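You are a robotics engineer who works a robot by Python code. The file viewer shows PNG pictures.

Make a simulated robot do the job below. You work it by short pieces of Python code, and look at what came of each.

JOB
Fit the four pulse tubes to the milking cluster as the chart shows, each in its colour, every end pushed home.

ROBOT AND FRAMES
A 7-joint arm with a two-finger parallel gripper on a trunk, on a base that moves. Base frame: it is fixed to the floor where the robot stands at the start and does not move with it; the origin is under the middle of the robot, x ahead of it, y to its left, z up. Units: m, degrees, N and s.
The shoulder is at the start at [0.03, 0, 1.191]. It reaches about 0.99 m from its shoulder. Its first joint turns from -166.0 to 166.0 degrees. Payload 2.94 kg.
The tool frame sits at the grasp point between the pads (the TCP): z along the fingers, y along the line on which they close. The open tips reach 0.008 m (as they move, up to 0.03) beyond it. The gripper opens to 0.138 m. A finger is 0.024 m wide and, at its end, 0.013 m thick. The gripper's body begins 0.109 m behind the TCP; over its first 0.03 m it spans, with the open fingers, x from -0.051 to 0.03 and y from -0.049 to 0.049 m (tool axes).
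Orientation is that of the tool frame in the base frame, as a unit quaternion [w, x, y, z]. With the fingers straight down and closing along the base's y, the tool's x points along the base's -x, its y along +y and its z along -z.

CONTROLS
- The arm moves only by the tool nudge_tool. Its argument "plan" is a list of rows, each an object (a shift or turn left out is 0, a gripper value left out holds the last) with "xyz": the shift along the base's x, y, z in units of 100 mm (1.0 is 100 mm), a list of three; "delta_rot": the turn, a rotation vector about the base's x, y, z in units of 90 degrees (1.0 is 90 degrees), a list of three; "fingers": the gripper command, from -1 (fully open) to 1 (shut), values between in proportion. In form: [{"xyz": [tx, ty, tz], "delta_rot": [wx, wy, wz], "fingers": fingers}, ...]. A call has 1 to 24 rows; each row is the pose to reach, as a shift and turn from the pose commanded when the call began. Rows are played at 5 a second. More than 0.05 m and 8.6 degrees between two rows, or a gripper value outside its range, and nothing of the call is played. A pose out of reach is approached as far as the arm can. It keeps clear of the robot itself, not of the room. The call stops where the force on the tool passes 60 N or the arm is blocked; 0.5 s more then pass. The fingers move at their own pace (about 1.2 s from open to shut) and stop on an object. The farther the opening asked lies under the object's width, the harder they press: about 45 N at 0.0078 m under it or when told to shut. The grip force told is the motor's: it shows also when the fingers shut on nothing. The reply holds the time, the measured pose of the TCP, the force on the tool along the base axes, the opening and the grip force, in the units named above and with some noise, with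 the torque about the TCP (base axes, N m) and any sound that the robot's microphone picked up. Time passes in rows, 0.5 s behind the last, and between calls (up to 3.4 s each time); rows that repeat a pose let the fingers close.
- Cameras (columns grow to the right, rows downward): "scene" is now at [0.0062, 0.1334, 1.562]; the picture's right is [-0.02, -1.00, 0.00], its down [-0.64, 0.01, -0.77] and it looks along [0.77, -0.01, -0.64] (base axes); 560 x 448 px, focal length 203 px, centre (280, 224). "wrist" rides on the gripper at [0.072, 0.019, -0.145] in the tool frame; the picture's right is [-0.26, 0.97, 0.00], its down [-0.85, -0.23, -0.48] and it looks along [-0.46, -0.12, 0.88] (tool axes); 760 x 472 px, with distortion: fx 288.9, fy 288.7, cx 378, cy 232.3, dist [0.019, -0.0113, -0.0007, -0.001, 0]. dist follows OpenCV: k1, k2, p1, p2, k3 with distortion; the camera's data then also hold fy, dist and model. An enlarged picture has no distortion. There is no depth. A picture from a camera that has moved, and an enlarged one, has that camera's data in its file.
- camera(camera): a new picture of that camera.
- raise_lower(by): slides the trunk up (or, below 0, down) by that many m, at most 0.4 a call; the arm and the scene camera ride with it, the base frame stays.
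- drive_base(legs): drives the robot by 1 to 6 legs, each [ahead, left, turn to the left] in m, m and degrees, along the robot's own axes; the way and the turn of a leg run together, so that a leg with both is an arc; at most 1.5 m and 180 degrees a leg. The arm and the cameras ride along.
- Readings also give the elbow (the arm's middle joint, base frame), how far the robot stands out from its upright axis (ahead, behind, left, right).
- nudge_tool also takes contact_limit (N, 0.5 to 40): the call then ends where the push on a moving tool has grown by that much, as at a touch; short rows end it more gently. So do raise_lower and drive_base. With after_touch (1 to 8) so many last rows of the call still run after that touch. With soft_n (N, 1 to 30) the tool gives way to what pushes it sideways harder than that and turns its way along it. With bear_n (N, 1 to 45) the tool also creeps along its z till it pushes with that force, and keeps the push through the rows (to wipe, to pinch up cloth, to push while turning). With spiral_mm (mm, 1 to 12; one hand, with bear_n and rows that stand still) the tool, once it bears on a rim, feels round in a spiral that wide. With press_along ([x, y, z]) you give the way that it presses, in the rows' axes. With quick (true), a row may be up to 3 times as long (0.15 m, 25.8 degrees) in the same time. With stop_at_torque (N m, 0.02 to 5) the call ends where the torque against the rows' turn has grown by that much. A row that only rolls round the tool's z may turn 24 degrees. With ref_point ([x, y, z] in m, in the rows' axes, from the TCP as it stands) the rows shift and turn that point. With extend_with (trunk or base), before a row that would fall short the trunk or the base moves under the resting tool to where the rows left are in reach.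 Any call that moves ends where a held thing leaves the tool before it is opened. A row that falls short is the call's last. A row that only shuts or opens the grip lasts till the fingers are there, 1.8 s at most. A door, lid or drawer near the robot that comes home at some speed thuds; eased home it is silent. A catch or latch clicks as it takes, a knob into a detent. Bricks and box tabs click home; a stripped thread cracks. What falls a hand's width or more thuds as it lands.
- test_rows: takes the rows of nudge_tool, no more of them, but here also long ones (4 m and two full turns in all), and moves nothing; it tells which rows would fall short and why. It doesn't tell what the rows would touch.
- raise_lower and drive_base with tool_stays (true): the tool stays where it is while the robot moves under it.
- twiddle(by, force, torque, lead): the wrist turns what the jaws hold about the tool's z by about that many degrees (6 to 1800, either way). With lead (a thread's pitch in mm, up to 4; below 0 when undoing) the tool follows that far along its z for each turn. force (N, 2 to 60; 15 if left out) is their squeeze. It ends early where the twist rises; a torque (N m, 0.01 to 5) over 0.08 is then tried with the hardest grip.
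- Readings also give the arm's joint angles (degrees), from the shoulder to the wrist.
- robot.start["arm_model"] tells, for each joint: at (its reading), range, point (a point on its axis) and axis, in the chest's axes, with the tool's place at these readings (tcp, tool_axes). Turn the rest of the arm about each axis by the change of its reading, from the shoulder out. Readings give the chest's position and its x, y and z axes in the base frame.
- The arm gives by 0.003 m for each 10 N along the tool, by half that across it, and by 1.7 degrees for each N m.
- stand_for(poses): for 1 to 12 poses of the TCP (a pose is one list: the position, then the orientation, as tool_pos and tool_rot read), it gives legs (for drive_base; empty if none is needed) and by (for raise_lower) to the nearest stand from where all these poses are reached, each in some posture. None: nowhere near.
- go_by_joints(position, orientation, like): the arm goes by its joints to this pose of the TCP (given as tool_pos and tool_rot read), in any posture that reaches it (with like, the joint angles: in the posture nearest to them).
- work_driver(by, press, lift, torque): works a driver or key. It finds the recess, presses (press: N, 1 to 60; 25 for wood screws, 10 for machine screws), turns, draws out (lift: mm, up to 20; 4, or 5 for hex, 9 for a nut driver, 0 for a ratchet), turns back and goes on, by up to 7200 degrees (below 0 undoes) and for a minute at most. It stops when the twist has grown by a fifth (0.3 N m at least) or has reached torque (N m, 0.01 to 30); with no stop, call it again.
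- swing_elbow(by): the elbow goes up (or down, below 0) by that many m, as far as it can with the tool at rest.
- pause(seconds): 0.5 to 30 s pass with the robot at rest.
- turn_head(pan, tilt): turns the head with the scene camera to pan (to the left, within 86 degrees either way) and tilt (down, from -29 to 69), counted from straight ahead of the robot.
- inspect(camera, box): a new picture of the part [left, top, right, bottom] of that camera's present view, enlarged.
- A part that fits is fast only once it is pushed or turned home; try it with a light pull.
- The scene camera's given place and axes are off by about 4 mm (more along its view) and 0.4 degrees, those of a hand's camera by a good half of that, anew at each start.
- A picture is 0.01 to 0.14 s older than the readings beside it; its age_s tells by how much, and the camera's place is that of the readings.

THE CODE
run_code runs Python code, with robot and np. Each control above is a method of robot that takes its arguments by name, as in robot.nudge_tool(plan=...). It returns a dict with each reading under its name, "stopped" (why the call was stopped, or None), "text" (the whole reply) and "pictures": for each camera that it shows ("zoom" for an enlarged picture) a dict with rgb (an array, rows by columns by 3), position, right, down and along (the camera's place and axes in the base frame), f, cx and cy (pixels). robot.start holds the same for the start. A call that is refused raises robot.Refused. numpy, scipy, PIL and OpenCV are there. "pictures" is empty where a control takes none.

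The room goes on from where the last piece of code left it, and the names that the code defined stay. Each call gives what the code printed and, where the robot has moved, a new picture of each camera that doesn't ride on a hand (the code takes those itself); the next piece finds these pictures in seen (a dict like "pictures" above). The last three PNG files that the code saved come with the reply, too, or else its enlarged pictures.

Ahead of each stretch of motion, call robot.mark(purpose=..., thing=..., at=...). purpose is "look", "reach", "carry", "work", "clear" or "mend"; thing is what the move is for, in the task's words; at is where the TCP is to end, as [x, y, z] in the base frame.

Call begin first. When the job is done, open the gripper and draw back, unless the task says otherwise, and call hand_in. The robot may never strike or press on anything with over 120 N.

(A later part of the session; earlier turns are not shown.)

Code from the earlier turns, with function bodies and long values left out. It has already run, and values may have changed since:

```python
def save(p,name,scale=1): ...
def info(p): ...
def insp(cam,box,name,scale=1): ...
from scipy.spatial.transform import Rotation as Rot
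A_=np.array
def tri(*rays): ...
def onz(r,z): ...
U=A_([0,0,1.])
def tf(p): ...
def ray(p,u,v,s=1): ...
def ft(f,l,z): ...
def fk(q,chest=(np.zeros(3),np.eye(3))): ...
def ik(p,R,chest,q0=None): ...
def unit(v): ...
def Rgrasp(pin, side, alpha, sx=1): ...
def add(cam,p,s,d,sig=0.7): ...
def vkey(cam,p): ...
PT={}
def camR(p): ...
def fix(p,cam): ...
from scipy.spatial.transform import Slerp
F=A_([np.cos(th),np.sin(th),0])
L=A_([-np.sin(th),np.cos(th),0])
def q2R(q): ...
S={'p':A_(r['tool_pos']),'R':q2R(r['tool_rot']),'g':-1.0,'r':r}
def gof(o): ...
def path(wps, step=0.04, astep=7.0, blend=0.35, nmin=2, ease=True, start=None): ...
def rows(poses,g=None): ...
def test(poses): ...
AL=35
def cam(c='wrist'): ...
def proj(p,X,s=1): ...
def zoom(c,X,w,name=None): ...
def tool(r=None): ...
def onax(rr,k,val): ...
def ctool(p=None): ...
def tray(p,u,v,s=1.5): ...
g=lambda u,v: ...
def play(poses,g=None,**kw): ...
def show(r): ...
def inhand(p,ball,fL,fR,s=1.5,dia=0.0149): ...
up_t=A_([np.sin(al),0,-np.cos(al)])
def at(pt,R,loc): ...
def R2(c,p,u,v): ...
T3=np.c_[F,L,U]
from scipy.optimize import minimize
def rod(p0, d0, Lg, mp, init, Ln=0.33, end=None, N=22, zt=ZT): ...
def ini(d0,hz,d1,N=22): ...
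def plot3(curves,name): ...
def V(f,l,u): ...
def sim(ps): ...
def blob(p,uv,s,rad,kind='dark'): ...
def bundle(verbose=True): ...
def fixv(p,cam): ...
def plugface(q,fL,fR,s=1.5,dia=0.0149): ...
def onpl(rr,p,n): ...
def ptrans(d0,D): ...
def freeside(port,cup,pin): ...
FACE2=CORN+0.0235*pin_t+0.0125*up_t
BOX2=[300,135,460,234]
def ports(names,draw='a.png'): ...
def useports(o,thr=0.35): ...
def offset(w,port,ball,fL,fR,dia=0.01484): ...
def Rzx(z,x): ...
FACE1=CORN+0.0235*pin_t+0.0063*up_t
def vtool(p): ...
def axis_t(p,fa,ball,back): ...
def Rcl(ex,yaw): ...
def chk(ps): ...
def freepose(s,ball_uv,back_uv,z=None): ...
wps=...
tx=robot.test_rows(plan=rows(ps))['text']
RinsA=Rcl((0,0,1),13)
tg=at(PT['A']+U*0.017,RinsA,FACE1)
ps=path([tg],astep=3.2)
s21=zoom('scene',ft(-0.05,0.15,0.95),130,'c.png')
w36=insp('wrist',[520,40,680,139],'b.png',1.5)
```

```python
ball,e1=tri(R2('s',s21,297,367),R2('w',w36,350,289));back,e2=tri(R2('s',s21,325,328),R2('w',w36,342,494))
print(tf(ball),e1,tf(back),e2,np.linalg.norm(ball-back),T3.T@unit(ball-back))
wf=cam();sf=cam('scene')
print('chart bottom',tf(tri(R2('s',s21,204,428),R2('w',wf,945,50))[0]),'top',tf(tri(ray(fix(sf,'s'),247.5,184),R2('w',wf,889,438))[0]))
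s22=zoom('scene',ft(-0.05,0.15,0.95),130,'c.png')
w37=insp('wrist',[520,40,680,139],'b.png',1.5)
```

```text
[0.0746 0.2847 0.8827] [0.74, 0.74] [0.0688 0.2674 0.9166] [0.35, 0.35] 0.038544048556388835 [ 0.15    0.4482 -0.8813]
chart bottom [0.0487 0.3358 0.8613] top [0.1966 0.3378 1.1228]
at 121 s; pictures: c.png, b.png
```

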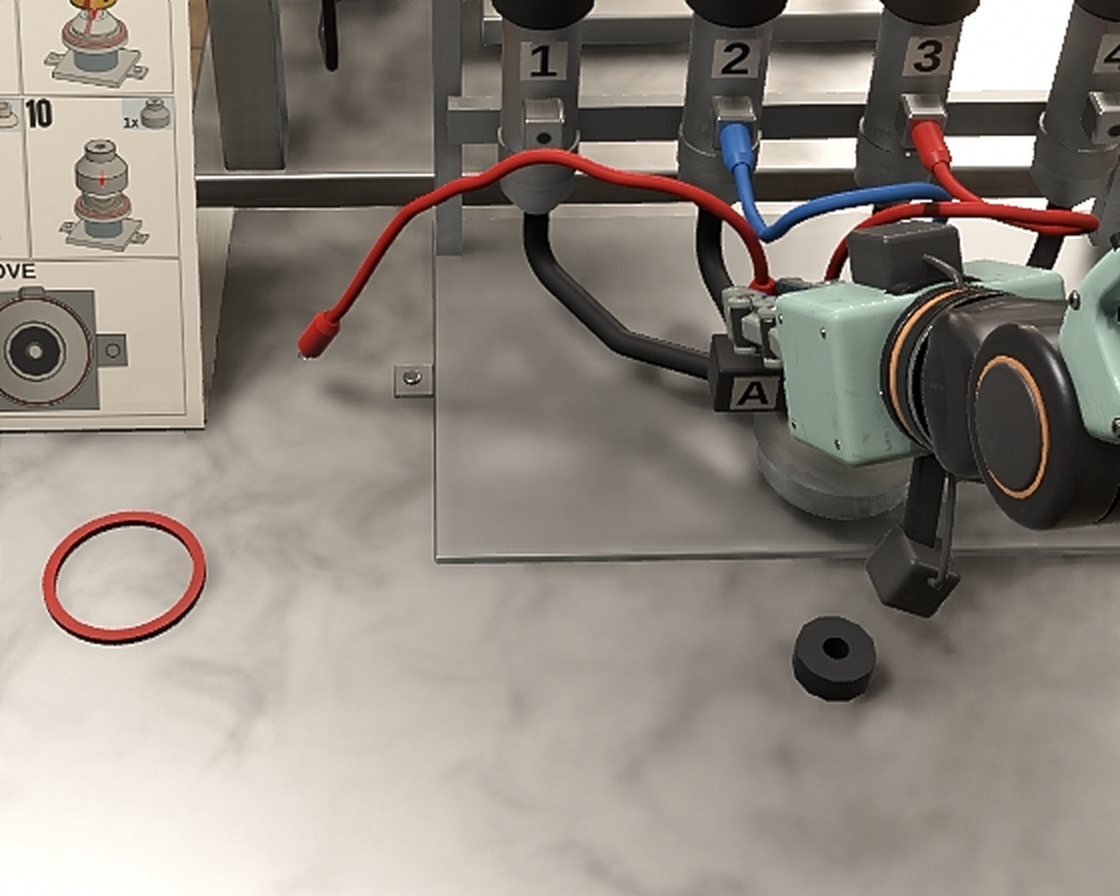

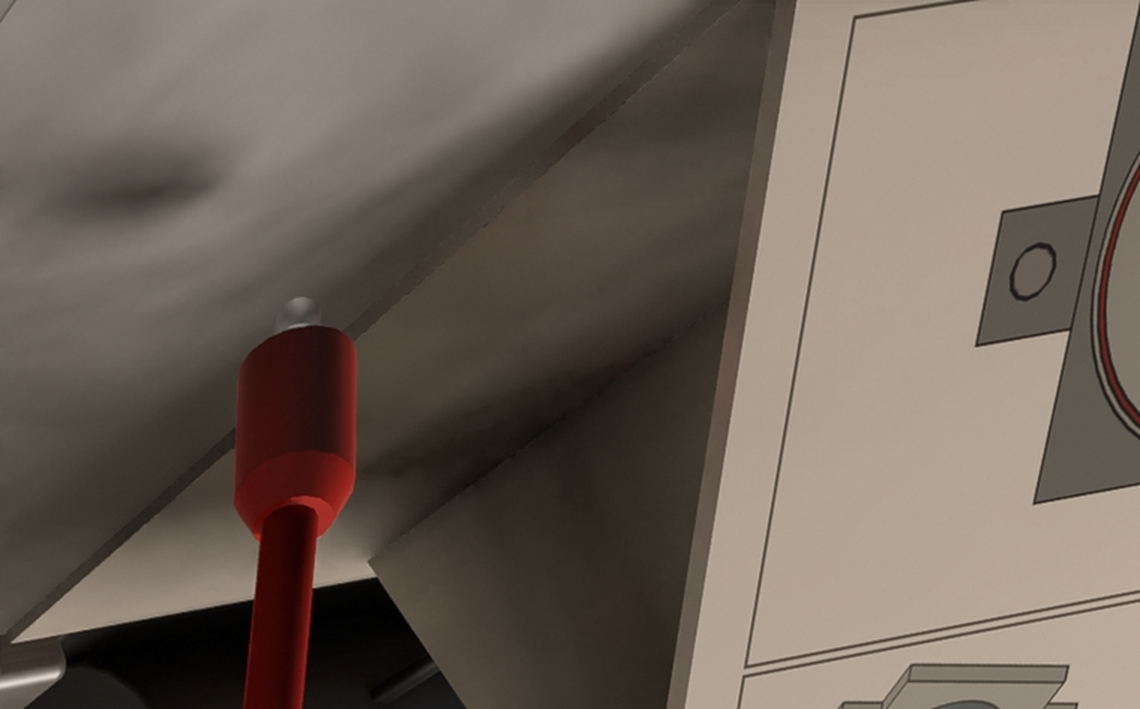

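```python
def redtip():
    z=robot.inspect(camera='scene',box=[245,205,305,253])['pictures']['zoom'];im=z['rgb'].astype(int)
    m=(im[...,0]>1.9*im[...,1])&(im[...,0]>1.9*im[...,2])&(im[...,0]>50);m[:,:30]=0;m[:,420:]=0
    yy,xx=np.nonzero(m);k=yy>yy.max()-3
    return tf(onz(ray(fix(z,'s'),xx[k].mean(),yy.max()),0.883)),z
for i in range(3):
    p,z=redtip();print(p)
save(z,'a.png',2)
def rodtw(p0,d0,end,twist,init,Ln=0.33,N=22,Lg=0.15,gj=0.75):
    h=Ln/N;x0=init[:N].ravel();ref=ptrans(d0,np.r_[init[:N],[end[1]]])
    def E(x):
        D=x.reshape(-1,3);n=np.linalg.norm(D,axis=1,keepdims=True);D=D/n;P=p0+np.cumsum(D*h,0)
        Da=np.r_[[d0],D,[end[1]]];dd=np.diff(Da,axis=0);k=np.r_[2,[1]*(N-1),2]*Lg**3/h
        e=0.5*(k[:,None]*dd**2).sum();kd=k[:,None]*dd;g=kd[:-1]-kd[1:]
        e+=h*P[:,2].sum();gP=np.zeros_like(P);gP[:,2]=h;q=P[-1]-end[0];e+=300*q@q;gP[-1]+=600*q
        g+=np.cumsum(gP[::-1],0)[::-1]*h
        a=Rot.from_matrix(ptrans(d0,Da[1:])@ref.T).as_rotvec()@end[1];th_=twist-a;kt=gj*Lg**3/Ln;e+=0.5*kt*th_**2
        kb=2*np.cross(Da[:-1],Da[1:])/(1+(Da[:-1]*Da[1:]).sum(1))[:,None];g+=kt*th_*(kb[:-1]+kb[1:])/2
        g=(g-D*(g*D).sum(1,keepdims=True))/n
        return e*100,g.ravel()*100
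    s=minimize(E,x0,jac=True,method='L-BFGS-B',options={'maxiter':600});D=s.x.reshape(-1,3);D/=np.linalg.norm(D,axis=1,keepdims=True)
    print(round(np.degrees(twist)),s.fun,s.nit);return np.r_[[p0],p0+np.cumsum(D*h,0)]
a=tf(PT['A'])+[0,0,0.03];b=tf(PT['1'])-[0.03,0,0];X=A_([1.,0,0])
P,D=rod(a,U,0.15,0.1,ini(U,[-2,1.5,0],[1,0,0]),end=(b,X))
sd,_=freeside('A','1',V(0.2,0.43,-0.88));print(T3.T@sd)
plot3([(P,(0,0,0),2)]+[(rodtw(a,U,(b,X),np.radians(t),D),c,2) for t,c in [(90,(0,160,0)),(150,(0,0,255)),(-90,(255,160,0)),(-150,(255,0,0))]],'b.png')
```

```text
[0.0815 0.279  0.883 ]
[0.0822 0.2793 0.883 ]
[0.0822 0.2792 0.883 ]
[-0.6098  0.7608  0.2221]
90 46.24552732628759 37
150 47.78650133688353 39
-90 46.233981610314636 41
-150 47.7854558540707 42
at 121 s; pictures: a.png, b.png
```

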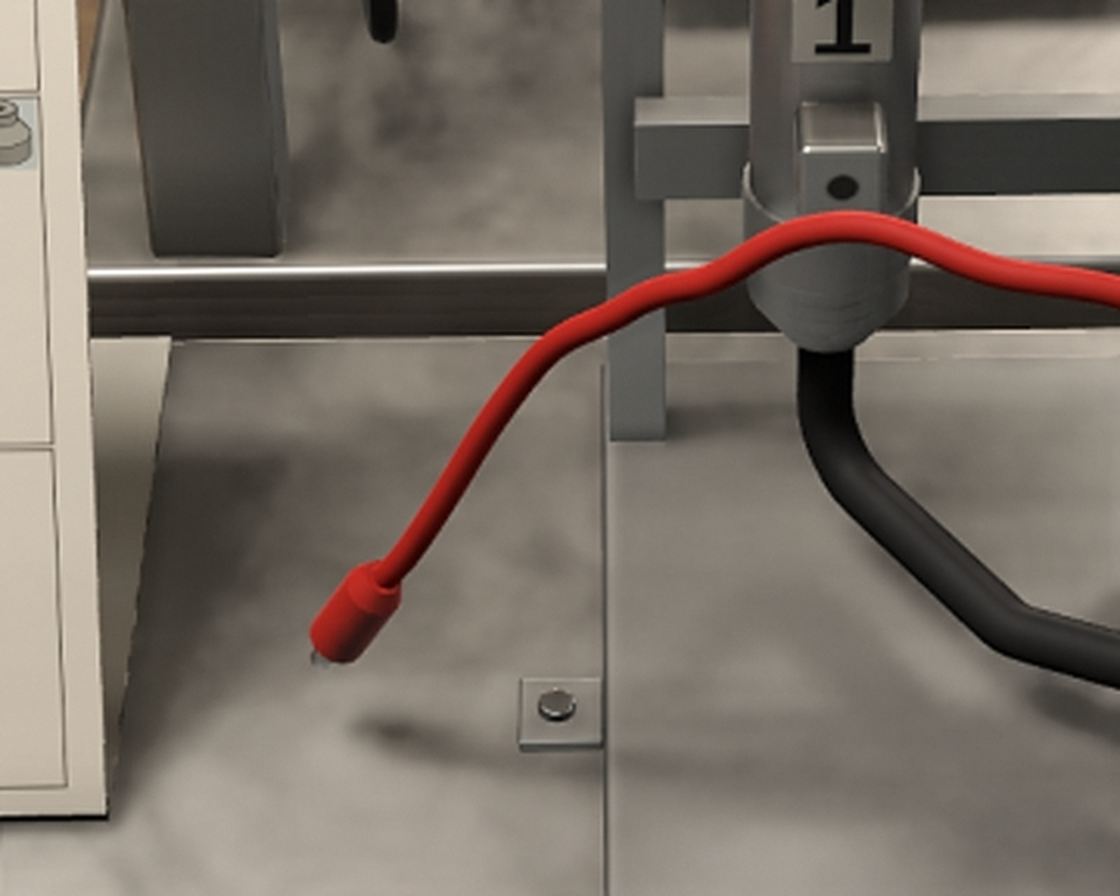

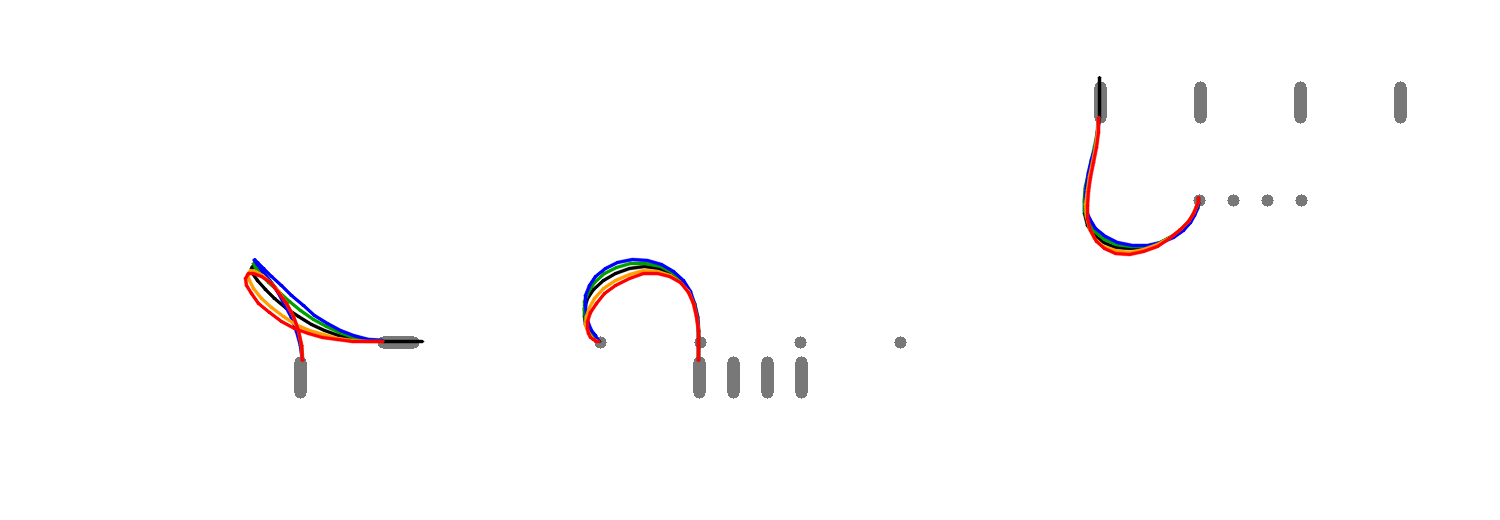

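```python
o=ports('AD14')
w35=insp('wrist',BOX2,'b.png',1.5)
useports(o)
e=offset(w35,'A',(495,261),(440,370),(595,335))
t,Rv=vtool(w35);print('by plan',T3.T@(t+Rv@FACE1-PT['A'])*1000)
print('plug B by size',(T3.T@(plugface(fixv(w35,'w'),(51,269),(208,242),dia=0.01484)-PT['B'])*1000))
```

```text
A [-2.  -2.4] 0.75
D [-7.1 -1.5] 0.77
1 [-0.3  0.5] 0.96
4 [-7.1  2.7] 0.94
s [3.5 0.  3.8] [ 0.08 -0.26  0.01]
w [ 0.1  0.2 -2.1] [-0.13  0.05  0.1 ]
rms 0.25 max 1.08 cost 43.2 200
face-port [-1.33 -0.39 15.69] ball-port [-1.32 -0.54  6.56] along view -1.37
by plan [-0.3236  0.3472 16.1221]
plug B by size [ 1.8716  0.1069 -1.7133]
at 121 s; pictures: a.png, b.png
```

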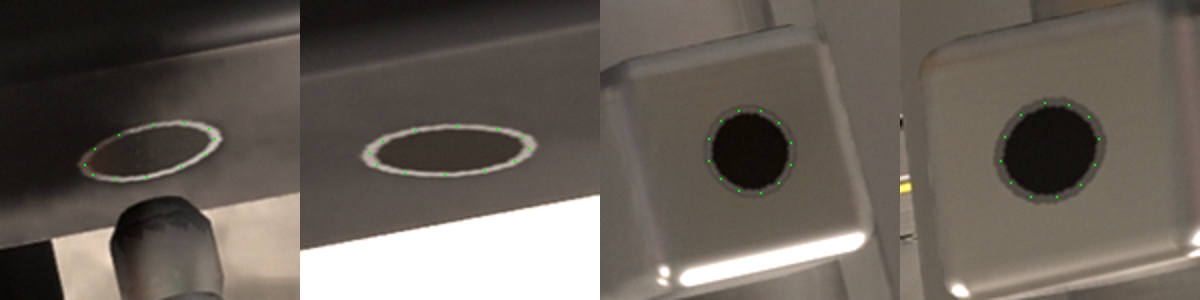

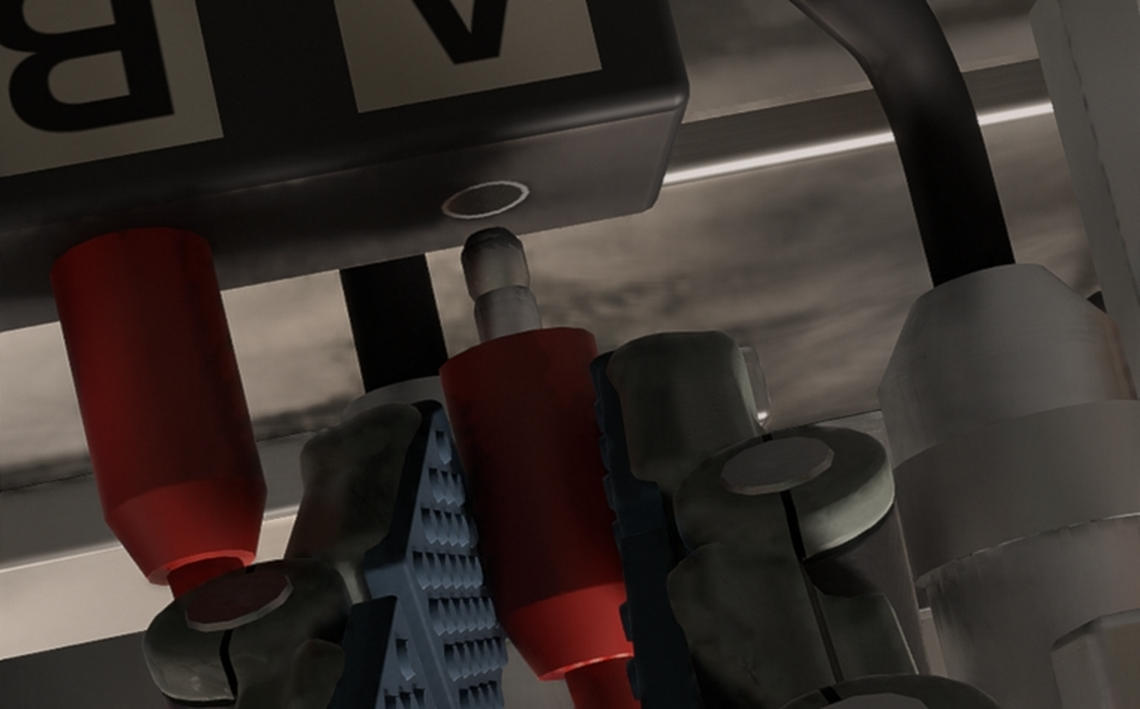

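```python
home=S['p']-(-0.0008*F-0.0004*L+0.0155*U)
robot.mark(purpose='work',thing='second red pulse tube into claw port A',at=home.tolist())
r=play([(home+U*h,RinsA) for h in (0.0135,0.0112,0.009)])
w38=insp('wrist',BOX2,'a.png',1.5)
```

```text
t 121.9 stop None F [-0.6 -1.2  0.5] T [-0.01, -0.03, 0.03] open 0.015 44.9 q [34.2, 35.1, 24.3, 128.6, -25.2, -32.1, -5.6]
  cmd [-0.0215  0.0463  1.0009] read-cmd [ 0.1  0.2 -0.7] cam-cmd [ 0.5 -0.9 -2.2] deg [-0.14  0.1  -0.12]
at 122 s; pictures: scene, a.png
```

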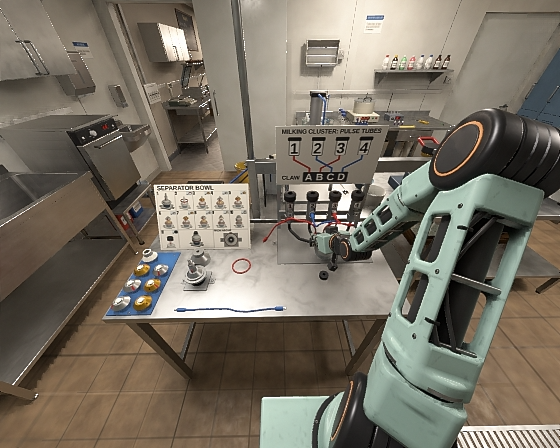

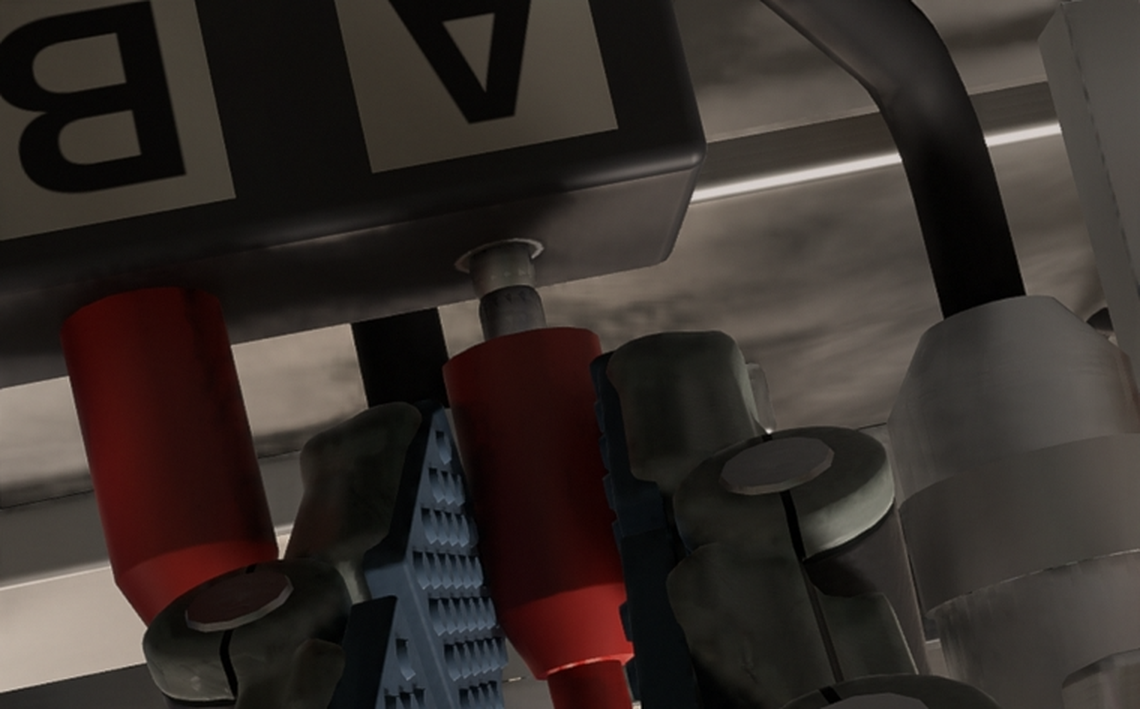

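```python
print(redtip()[0])
r=play([(home+U*h,RinsA) for h in (0.007,0.005,0.003,0.001,-0.001,-0.003,-0.0048,-0.0065)],contact_limit=21)
w39=insp('wrist',BOX2,'a.png',1.5)
p,z=redtip();print(p);save(z,'b.png',2)
```

```text
[0.0559 0.2643 0.883 ]
t 125.1 stop None F [-1.6 -0.3  8.3] T [0.06, -0.19, 0.01] open 0.015 44.6 q [33.4, 37.1, 23.2, 128.5, -24.5, -34.7, -7.1]
  >> ['heard: snap']
  cmd [-0.0215  0.0463  0.9854] read-cmd [0.3 0.3 3.8] cam-cmd [1.  1.  3.8] deg [ 0.22 -0.51 -0.18]
[0.0576 0.2669 0.883 ]
at 125 s; pictures: scene, a.png, b.png
```

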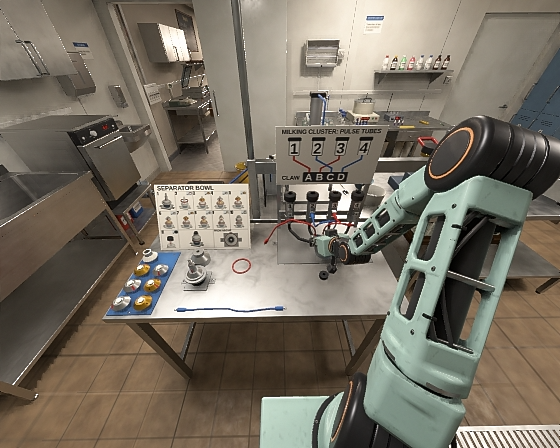

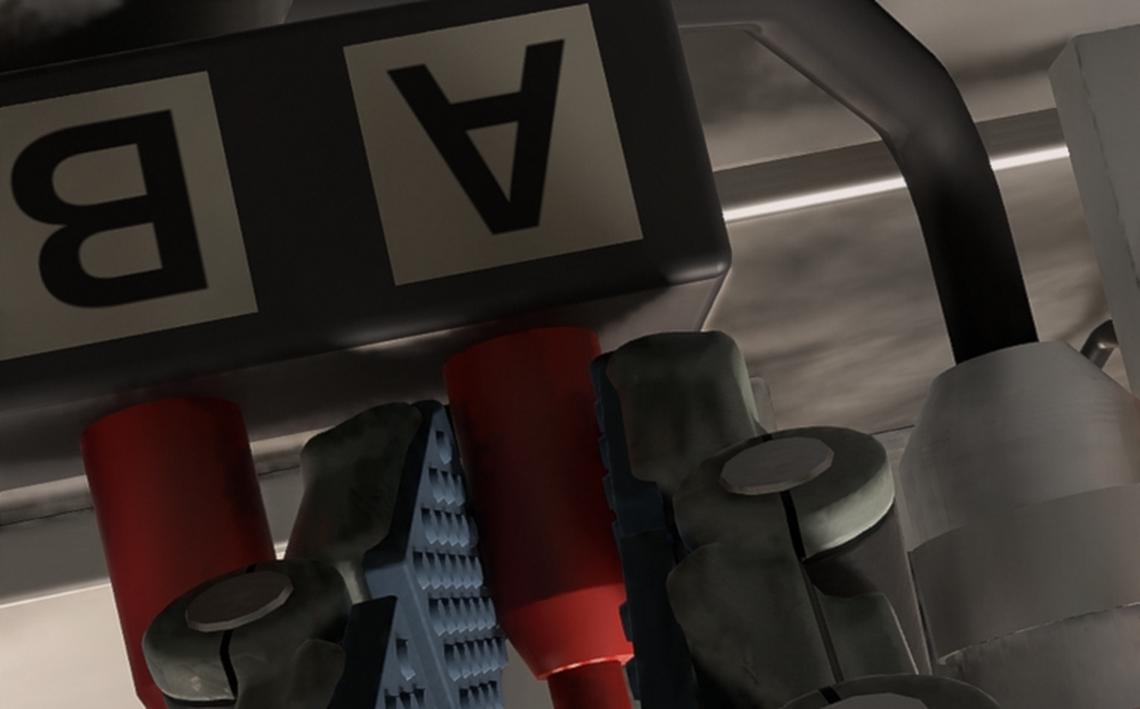

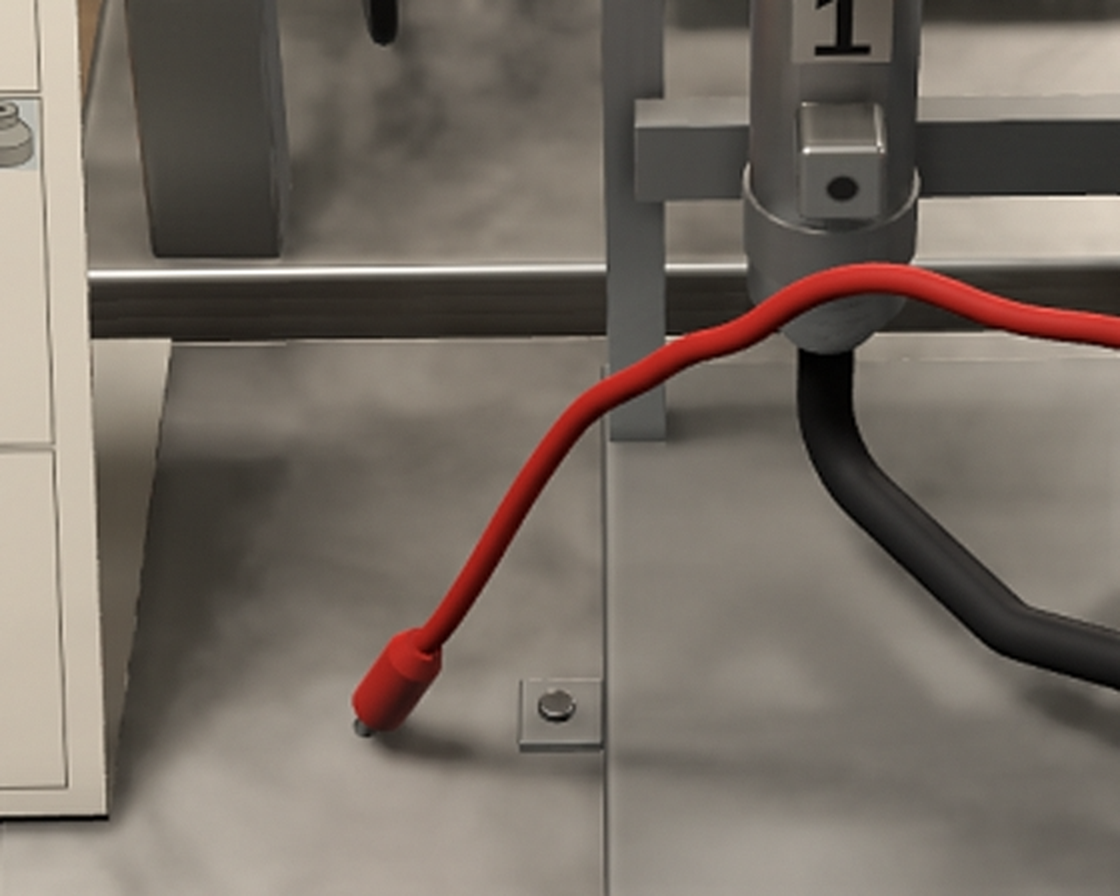

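```python
robot.mark(purpose='work',thing='second red pulse tube in claw port A, light pull',at=home.tolist())
r=play([(home+U*h,RinsA) for h in (-0.0025,0.0003,0.0003,0.0003)])
w39=insp('wrist',BOX2,'a.png',1.5)
w40=zoom('wrist',ft(0.075,0.265,0.88),130,'b.png')
s23=zoom('scene',ft(0.075,0.265,0.88),35,'c.png')
```

```text
t 126.3 stop None F [ 1.4  2.1 -1.4] T [-0.01, -0.02, 0.04] open 0.015 44.9 q [33.7, 36.6, 23.5, 128.3, -24.9, -33.3, -6.5]
  >> ['mean force: [0.7, 1.83, -1.03]']
  cmd [-0.0215  0.0463  0.9922] read-cmd [ 0.8  0.2 -2.6] cam-cmd [ 0.8  0.3 -2.4] deg [ 0.14  0.2  -0.05]
at 126 s; pictures: scene, a.png, b.png, c.png
```

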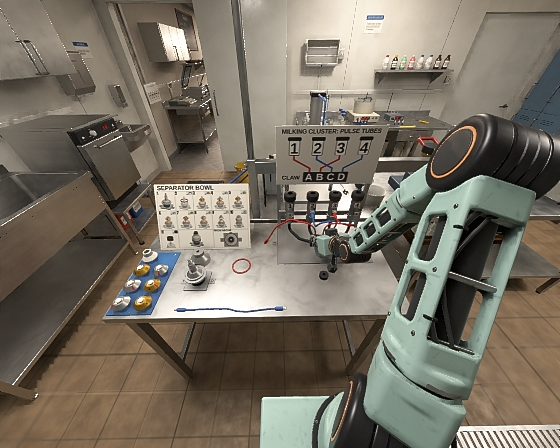

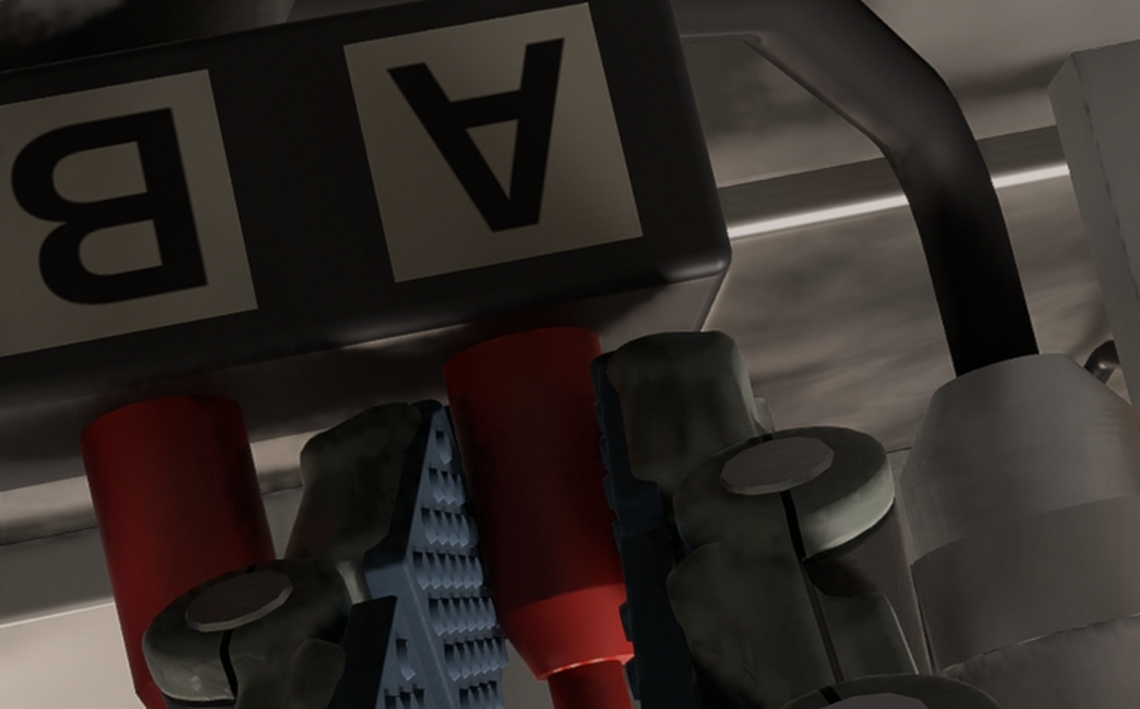

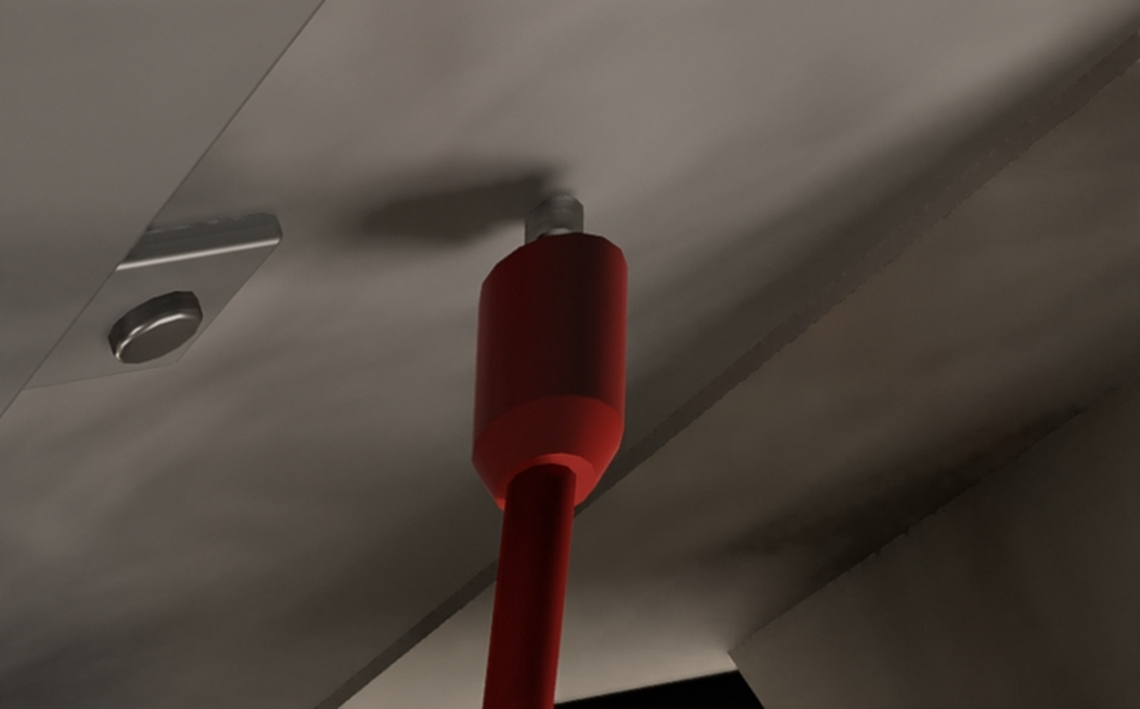

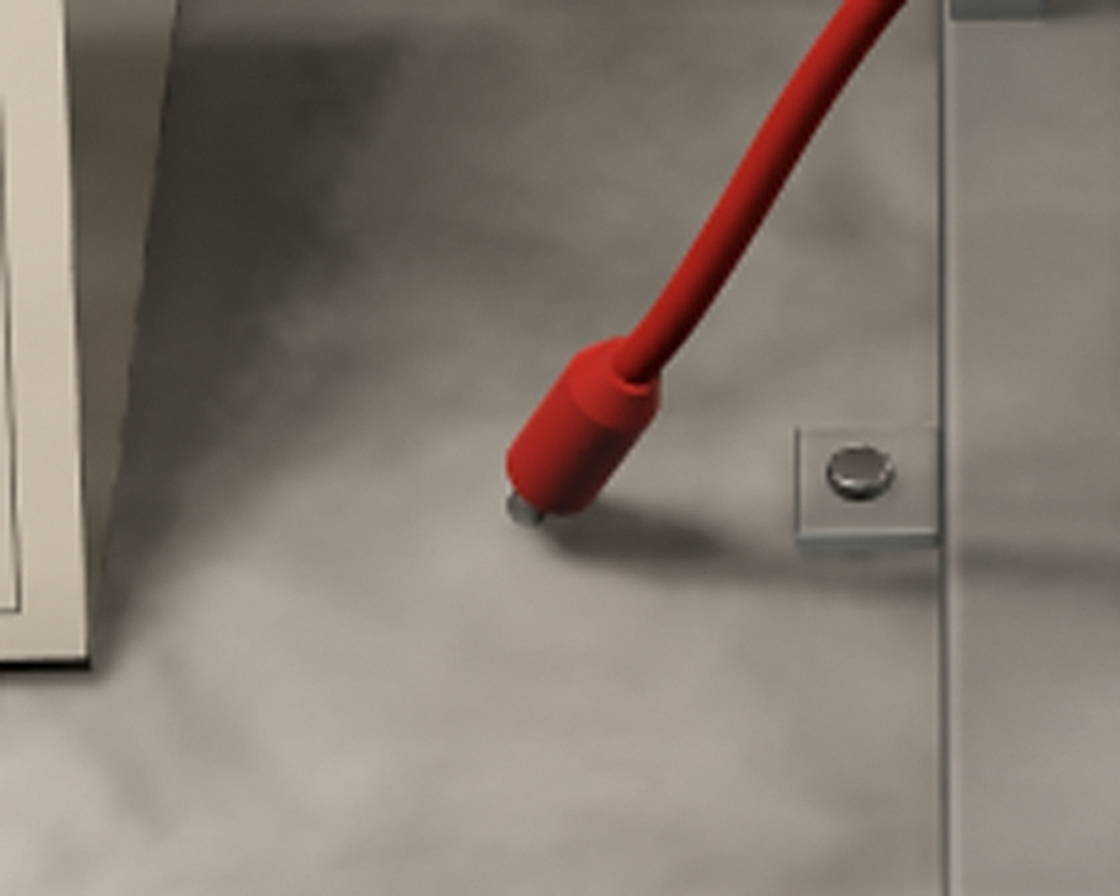

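```python
r=play([(home+U*0.0016,RinsA)]*2)
w39=insp('wrist',BOX2,'a.png',1.5)
ball,e1=tri(R2('s',s23,526,507),R2('w',w40,554,222));back,e2=tri(R2('s',s23,630,367),R2('w',w40,545,484))
pin2=unit(ball-back);print(tf(ball),e1,tf(back),e2,np.linalg.norm(ball-back),T3.T@pin2)
face2=ball-0.009*pin2
R2g=Rgrasp(pin2,V(0.68,-0.7,-0.2),AL);print(T3.T@R2g)
gp=at(face2,R2g,FACE2)[0];pre=gp-R2g[:,2]*0.045
sd,LOBEA=freeside('A','1',pin2);print('twist before roll',np.degrees(np.arccos(sd@(-R2g@up_t))))
import itertools
def boxpts(xs,ys,zs): return A_(list(itertools.product(xs,ys,zs)))
HAND=np.r_[boxpts((-.013,.013),(-.036,.036),(0.031,-0.05)),boxpts((-.051,.03),(-.05,.05),(-.109,-.17)),boxpts((.045,.11),(-.01,.05),(-.135,-.195)),boxpts((-.09,-.05),(-.025,.025),(-.14,-.19)),boxpts((-.06,.06),(-.06,.06),(-.22,-.32))]
cb=A_([0.0487,0.8613]);cn=unit([-(1.1228-0.8613),0.1966-0.0487])
def clear(ps):
    out=[]
    for p,R in ps:
        Q=A_([tf(p+R@h) for h in HAND]);m=Q[:,1]>0.32
        out.append((round(float(((Q[m][:,[0,2]]-cb)@cn).min()),3) if m.any() else None,round(float(Q[Q[:,1]<0.225][:,0].max()),3) if (Q[:,1]<0.225).any() else None,round(float(Q[:,2].min()),3)))
    print(out)
Rn=S['R']
wps=[(S['p']-Rn[:,2]*0.04-U*0.008,Rn),(ft(-0.05,0.17,1.0),Rgrasp(V(0.2,0.2,-0.96),V(0.95,-0.2,0.1),AL)),(pre-R2g[:,2]*0.01-F*0.03,R2g),(pre,R2g)]
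ps=path(wps,step=0.03,astep=6.5);print(len(ps))
ro=np.radians(55);Rcup=Rgrasp(F,V(0,-np.sin(ro),-np.cos(ro)),AL)
sl=Slerp([0,1],Rot.from_matrix([R2g,Rcup]))
wps2=[at(ft(0.04,0.25,0.95),sl(0.3).as_matrix(),FACE2),at(ft(0.055,0.18,1.01),sl(0.85).as_matrix(),FACE2),at(PT['1']-0.021*F,Rcup,FACE2)]
ps2=path(wps2,start=(gp,R2g))
sim(ps[::2]+[(gp,R2g)]+ps2[::2]+ps2[-1:]);test(ps+ps2);clear(ps[-4:]+[(gp,R2g)]+ps2[::2]+[at(PT['1'],Rcup,FACE2)])
```

```text
t 126.8 stop None F [ 0.1  2.2 -5.2] T [0.01, 0.11, 0.05] open 0.015 44.6 q [33.8, 36.5, 23.7, 128.2, -25.1, -32.9, -6.2]
  cmd [-0.0215  0.0463  0.9935] read-cmd [ 0.5 -0.3 -4.7] cam-cmd [ 0.4 -0.2 -3.8] deg [ 0.13  0.38 -0.02]
[0.0791 0.2723 0.8615] [0.03, 0.03] [0.0726 0.255  0.8966] [0.03, 0.03] 0.03964323505525189 [ 0.1627  0.437  -0.8846]
[[-0.26    0.7095  0.655 ]
 [ 0.7564  0.5713 -0.3185]
 [-0.6002  0.4127 -0.6852]]
twist before roll 176.79084525549158
16
[ 35.  35.  24. 130. -26. -33.  -6.] 0.0
[ 32.  32.  24. 136. -17. -40.  -7.] 0.0
[ 20.  35.  26. 139.   7. -53.  -9.] 0.0
[  9.  41.  30. 136.  27. -65.  -8.] 0.0
[  3.  45.  35. 127.  44. -65.  -8.] 0.0
[ -1.  50.  38. 117.  59. -65. -11.] 0.0
[ -4.  56.  42. 104.  71. -66. -14.] 0.0
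[ -5.  60.  42.  94.  75. -66. -18.] 0.0
[ -4.  66.  39.  87.  72. -62. -21.] 0.0
[ -4.  65.  40.  88.  72. -63. -18.] 0.0
[ -4.  61.  41.  94.  71. -68.  -4.] 0.0
[ -3.  58.  42.  98.  71. -73.  10.] 0.0
[ -3.  57.  43.  99.  72. -77.  23.] 0.0
[ -3.  57.  43.  98.  72. -81.  34.] 0.0
[ -2.  57.  44.  96.  73. -84.  45.] 0.0
[ -2.  58.  44.  93.  74. -86.  55.] 0.0
[ -1.  61.  43.  86.  75. -87.  61.] 0.0
[ -1.  62.  43.  85.  75. -87.  62.] 0.0
every row is in reach
[(0.173, None, 0.902), (0.107, None, 0.894), (0.09, None, 0.89), (0.08, None, 0.888), (0.086, None, 0.857), (0.092, None, 0.863), (0.121, 0.033, 0.89), (0.147, 0.015, 0.92), (0.151, 0.056, 0.938), (0.149, 0.065, 0.951), (0.144, 0.063, 0.965), (0.132, 0.067, 0.972), (0.108, 0.084, 0.972), (0.128, 0.11, 0.972)]
at 127 s; pictures: scene, a.png
```

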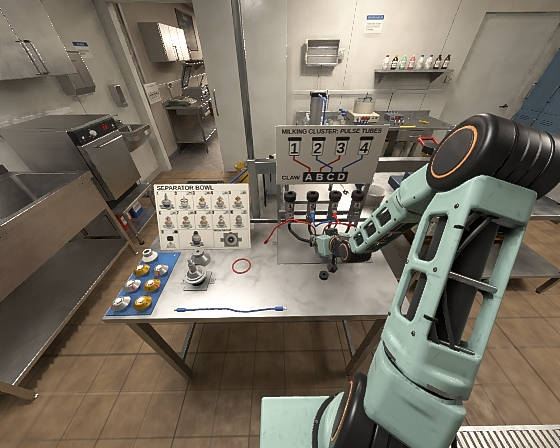

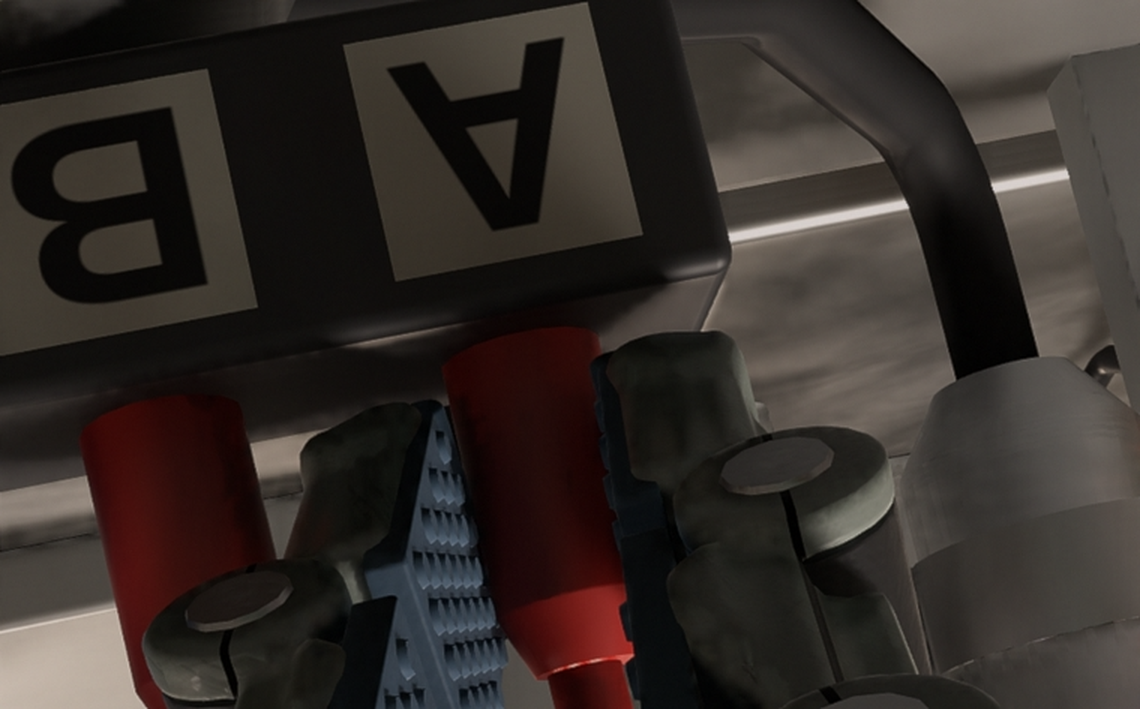

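```python
SIDE=V(0.28,-0.92,-0.3)
R2g=Rgrasp(pin2,SIDE,AL);print(T3.T@R2g)
gp=at(face2,R2g,FACE2)[0];pre=gp-R2g[:,2]*0.045
wps=[(S['p']-Rn[:,2]*0.04-U*0.011,Rn),(ft(-0.055,0.17,1.0),Rgrasp(V(0.2,0.2,-0.96),V(0.93,-0.35,0.1),AL)),(pre-R2g[:,2]*0.012-F*0.035,Rgrasp(pin2,V(0.42,-0.86,-0.3),AL)),(pre,R2g)]
ps=path(wps,step=0.03,astep=6.5,start=(S['p']-U*0.003,Rn));print(len(ps))
clear(ps[-5:]+[(gp,R2g)])
tx=robot.test_rows(plan=rows(ps))['text'];print(tx)
Q=A_([tf(p+R@h) for p,R in ps[-5:]+[(gp,R2g)] for h in HAND]);mn=((Q[Q[:,1]>0.32][:,[0,2]]-cb)@cn).min()
if 'every row' in tx and mn>0.03:
    robot.mark(purpose='reach',thing='free end of the red pulse tube in A',at=pre.tolist())
    pp=[(S['p']-U*0.003,Rn)]*2+ps
    r=play(pp,[1.0]+[gof(0.02)]*5+[gof(0.04)]*(len(pp)-6))
    save(cam(),'a.png',1.5)
    w41=zoom('wrist',face2-pin2*0.012,160,'b.png')
    s24=zoom('scene',ft(0.075,0.265,0.88),35,'c.png')
```

```text
[[-0.0353  0.9419  0.3341]
 [ 0.8612  0.1982 -0.4681]
 [-0.5071  0.2712 -0.8181]]
18
[(0.154, None, 0.919), (0.099, None, 0.912), (0.077, None, 0.906), (0.055, None, 0.901), (0.043, None, 0.899), (0.04, None, 0.862)]
every row is in reach
t 131.6 stop None F [-0.6  0.1  0.2] T [0.02, 0.05, -0.02] open 0.0397 0.2 q [-13.3, 70.6, 41.6, 57.7, 102.3, -78.5, -35.2]
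  cmd [0.052  0.2926 0.9408] read-cmd [-1.1 -0.2 -0.1] cam-cmd [-1.6 -0.2  0.7] deg [-0.06  0.29 -0.18]
at 132 s; pictures: scene, a.png, b.png, c.png
```

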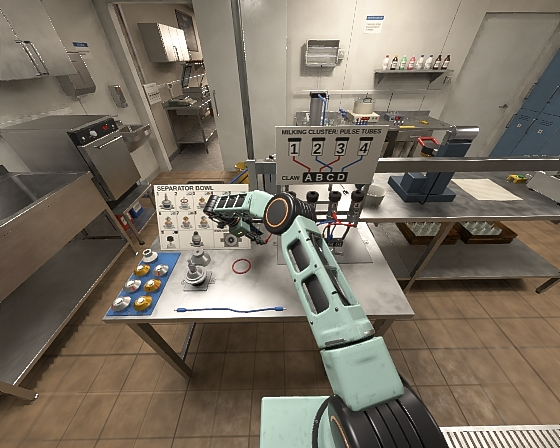

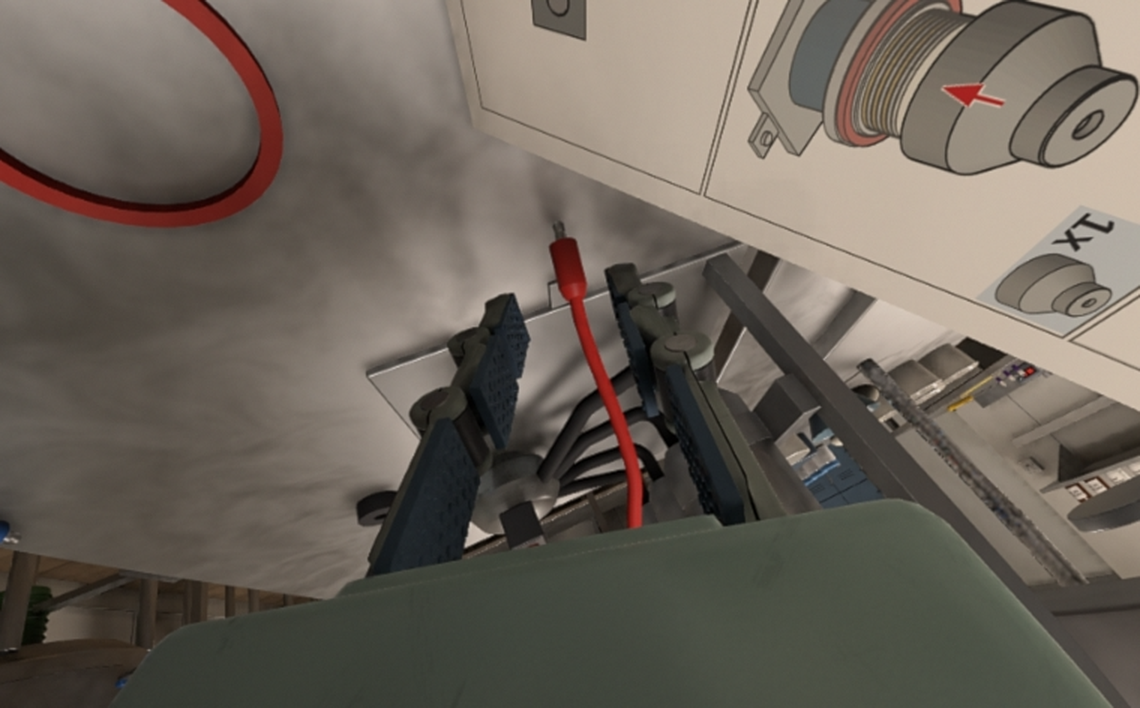

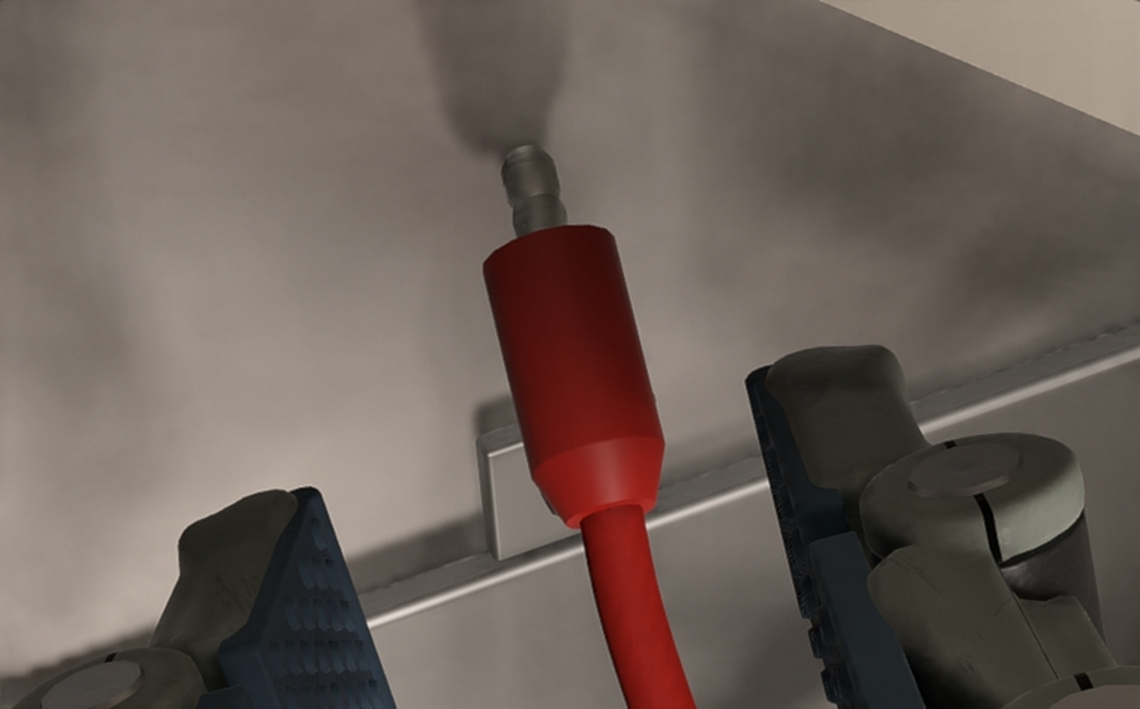

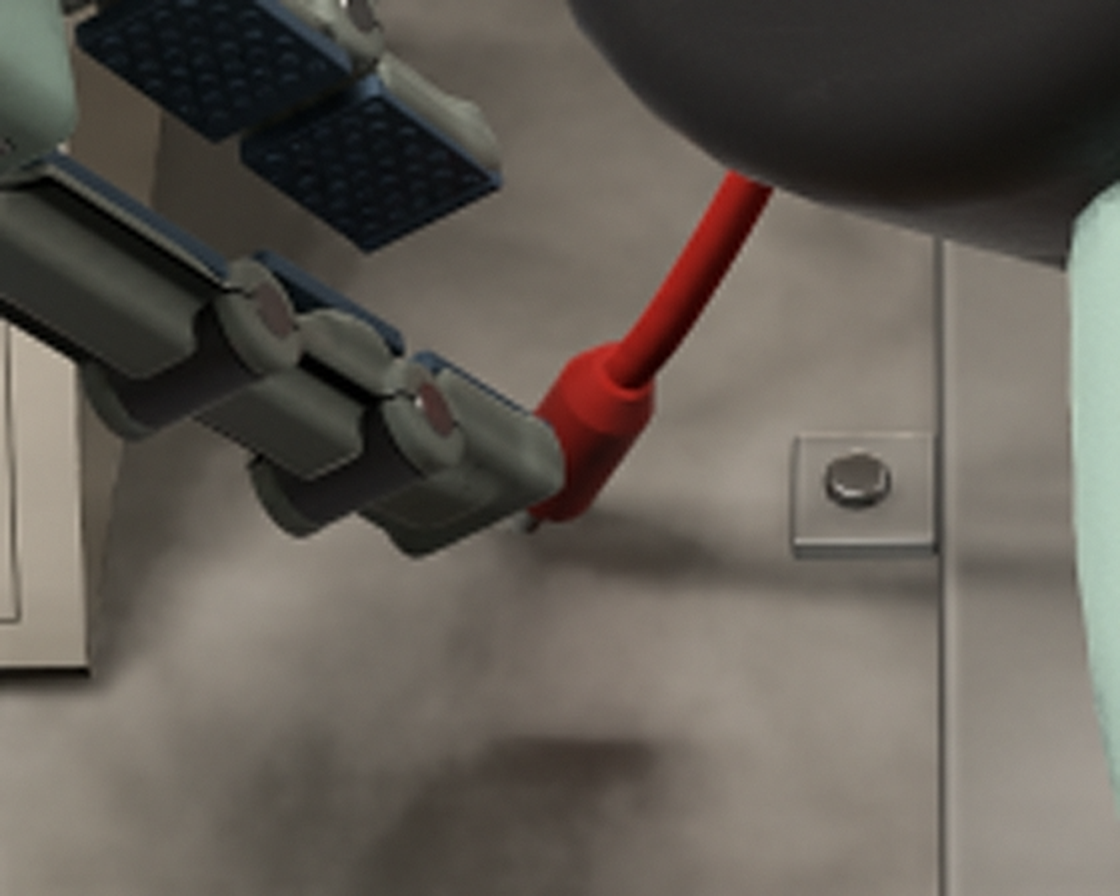

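```python
ball,e1=tri(R2('s',s24,522,514),R2('w',w41,531,174));back,e2=tri(R2('s',s24,623,372),R2('w',w41,610,513))
print(tf(ball),e1,tf(back),e2,np.linalg.norm(ball-back),T3.T@unit(ball-back))
fz=plugface(fix(w41,'w'),(483,266),(615,235),dia=0.01484);print(tf(fz),tf(ball-0.009*unit(ball-back)))
pin2=unit(ball-back);face2=(ball-0.009*pin2)*0.7+fz*0.3
assert np.linalg.norm(fz-face2)<0.002
R2g=Rgrasp(pin2,SIDE,AL);gp=at(face2,R2g,FACE2)[0]-(ctool(w41)[0]-S['p'])
robot.mark(purpose='reach',thing='free end of the red pulse tube in A',at=gp.tolist())
ps=path([(gp,R2g)],step=0.015)
r=play(ps+[ps[-1]]*2,[gof(0.03)]*(len(ps)-1)+[gof(0.026),gof(0.02),1.0])
w42=insp('wrist',BOX2,'a.png',1.5)
```

```text
[0.079  0.2728 0.8616] [0.17, 0.17] [0.0728 0.2559 0.8967] [0.23, 0.23] 0.039528507659293416 [ 0.1562  0.4282 -0.8901]
[0.0772 0.2698 0.8703] [0.0776 0.2689 0.8696]
t 134.1 stop None F [ 0.4 -0.2  0.7] T [-0.03, -0.01, 0.01] open 0.015 44.6 q [-12.9, 75.5, 39.9, 53.1, 100.8, -76.0, -37.2]
  >> ['mean force: [0.03, -0.08, 0.1]']
  cmd [0.0687 0.2728 0.9036] read-cmd [ 0.  -0.5 -2.6] cam-cmd [-0.1 -1.1 -0.9] deg [ 0.01  0.11 -0.36]
at 134 s; pictures: scene, a.png
```

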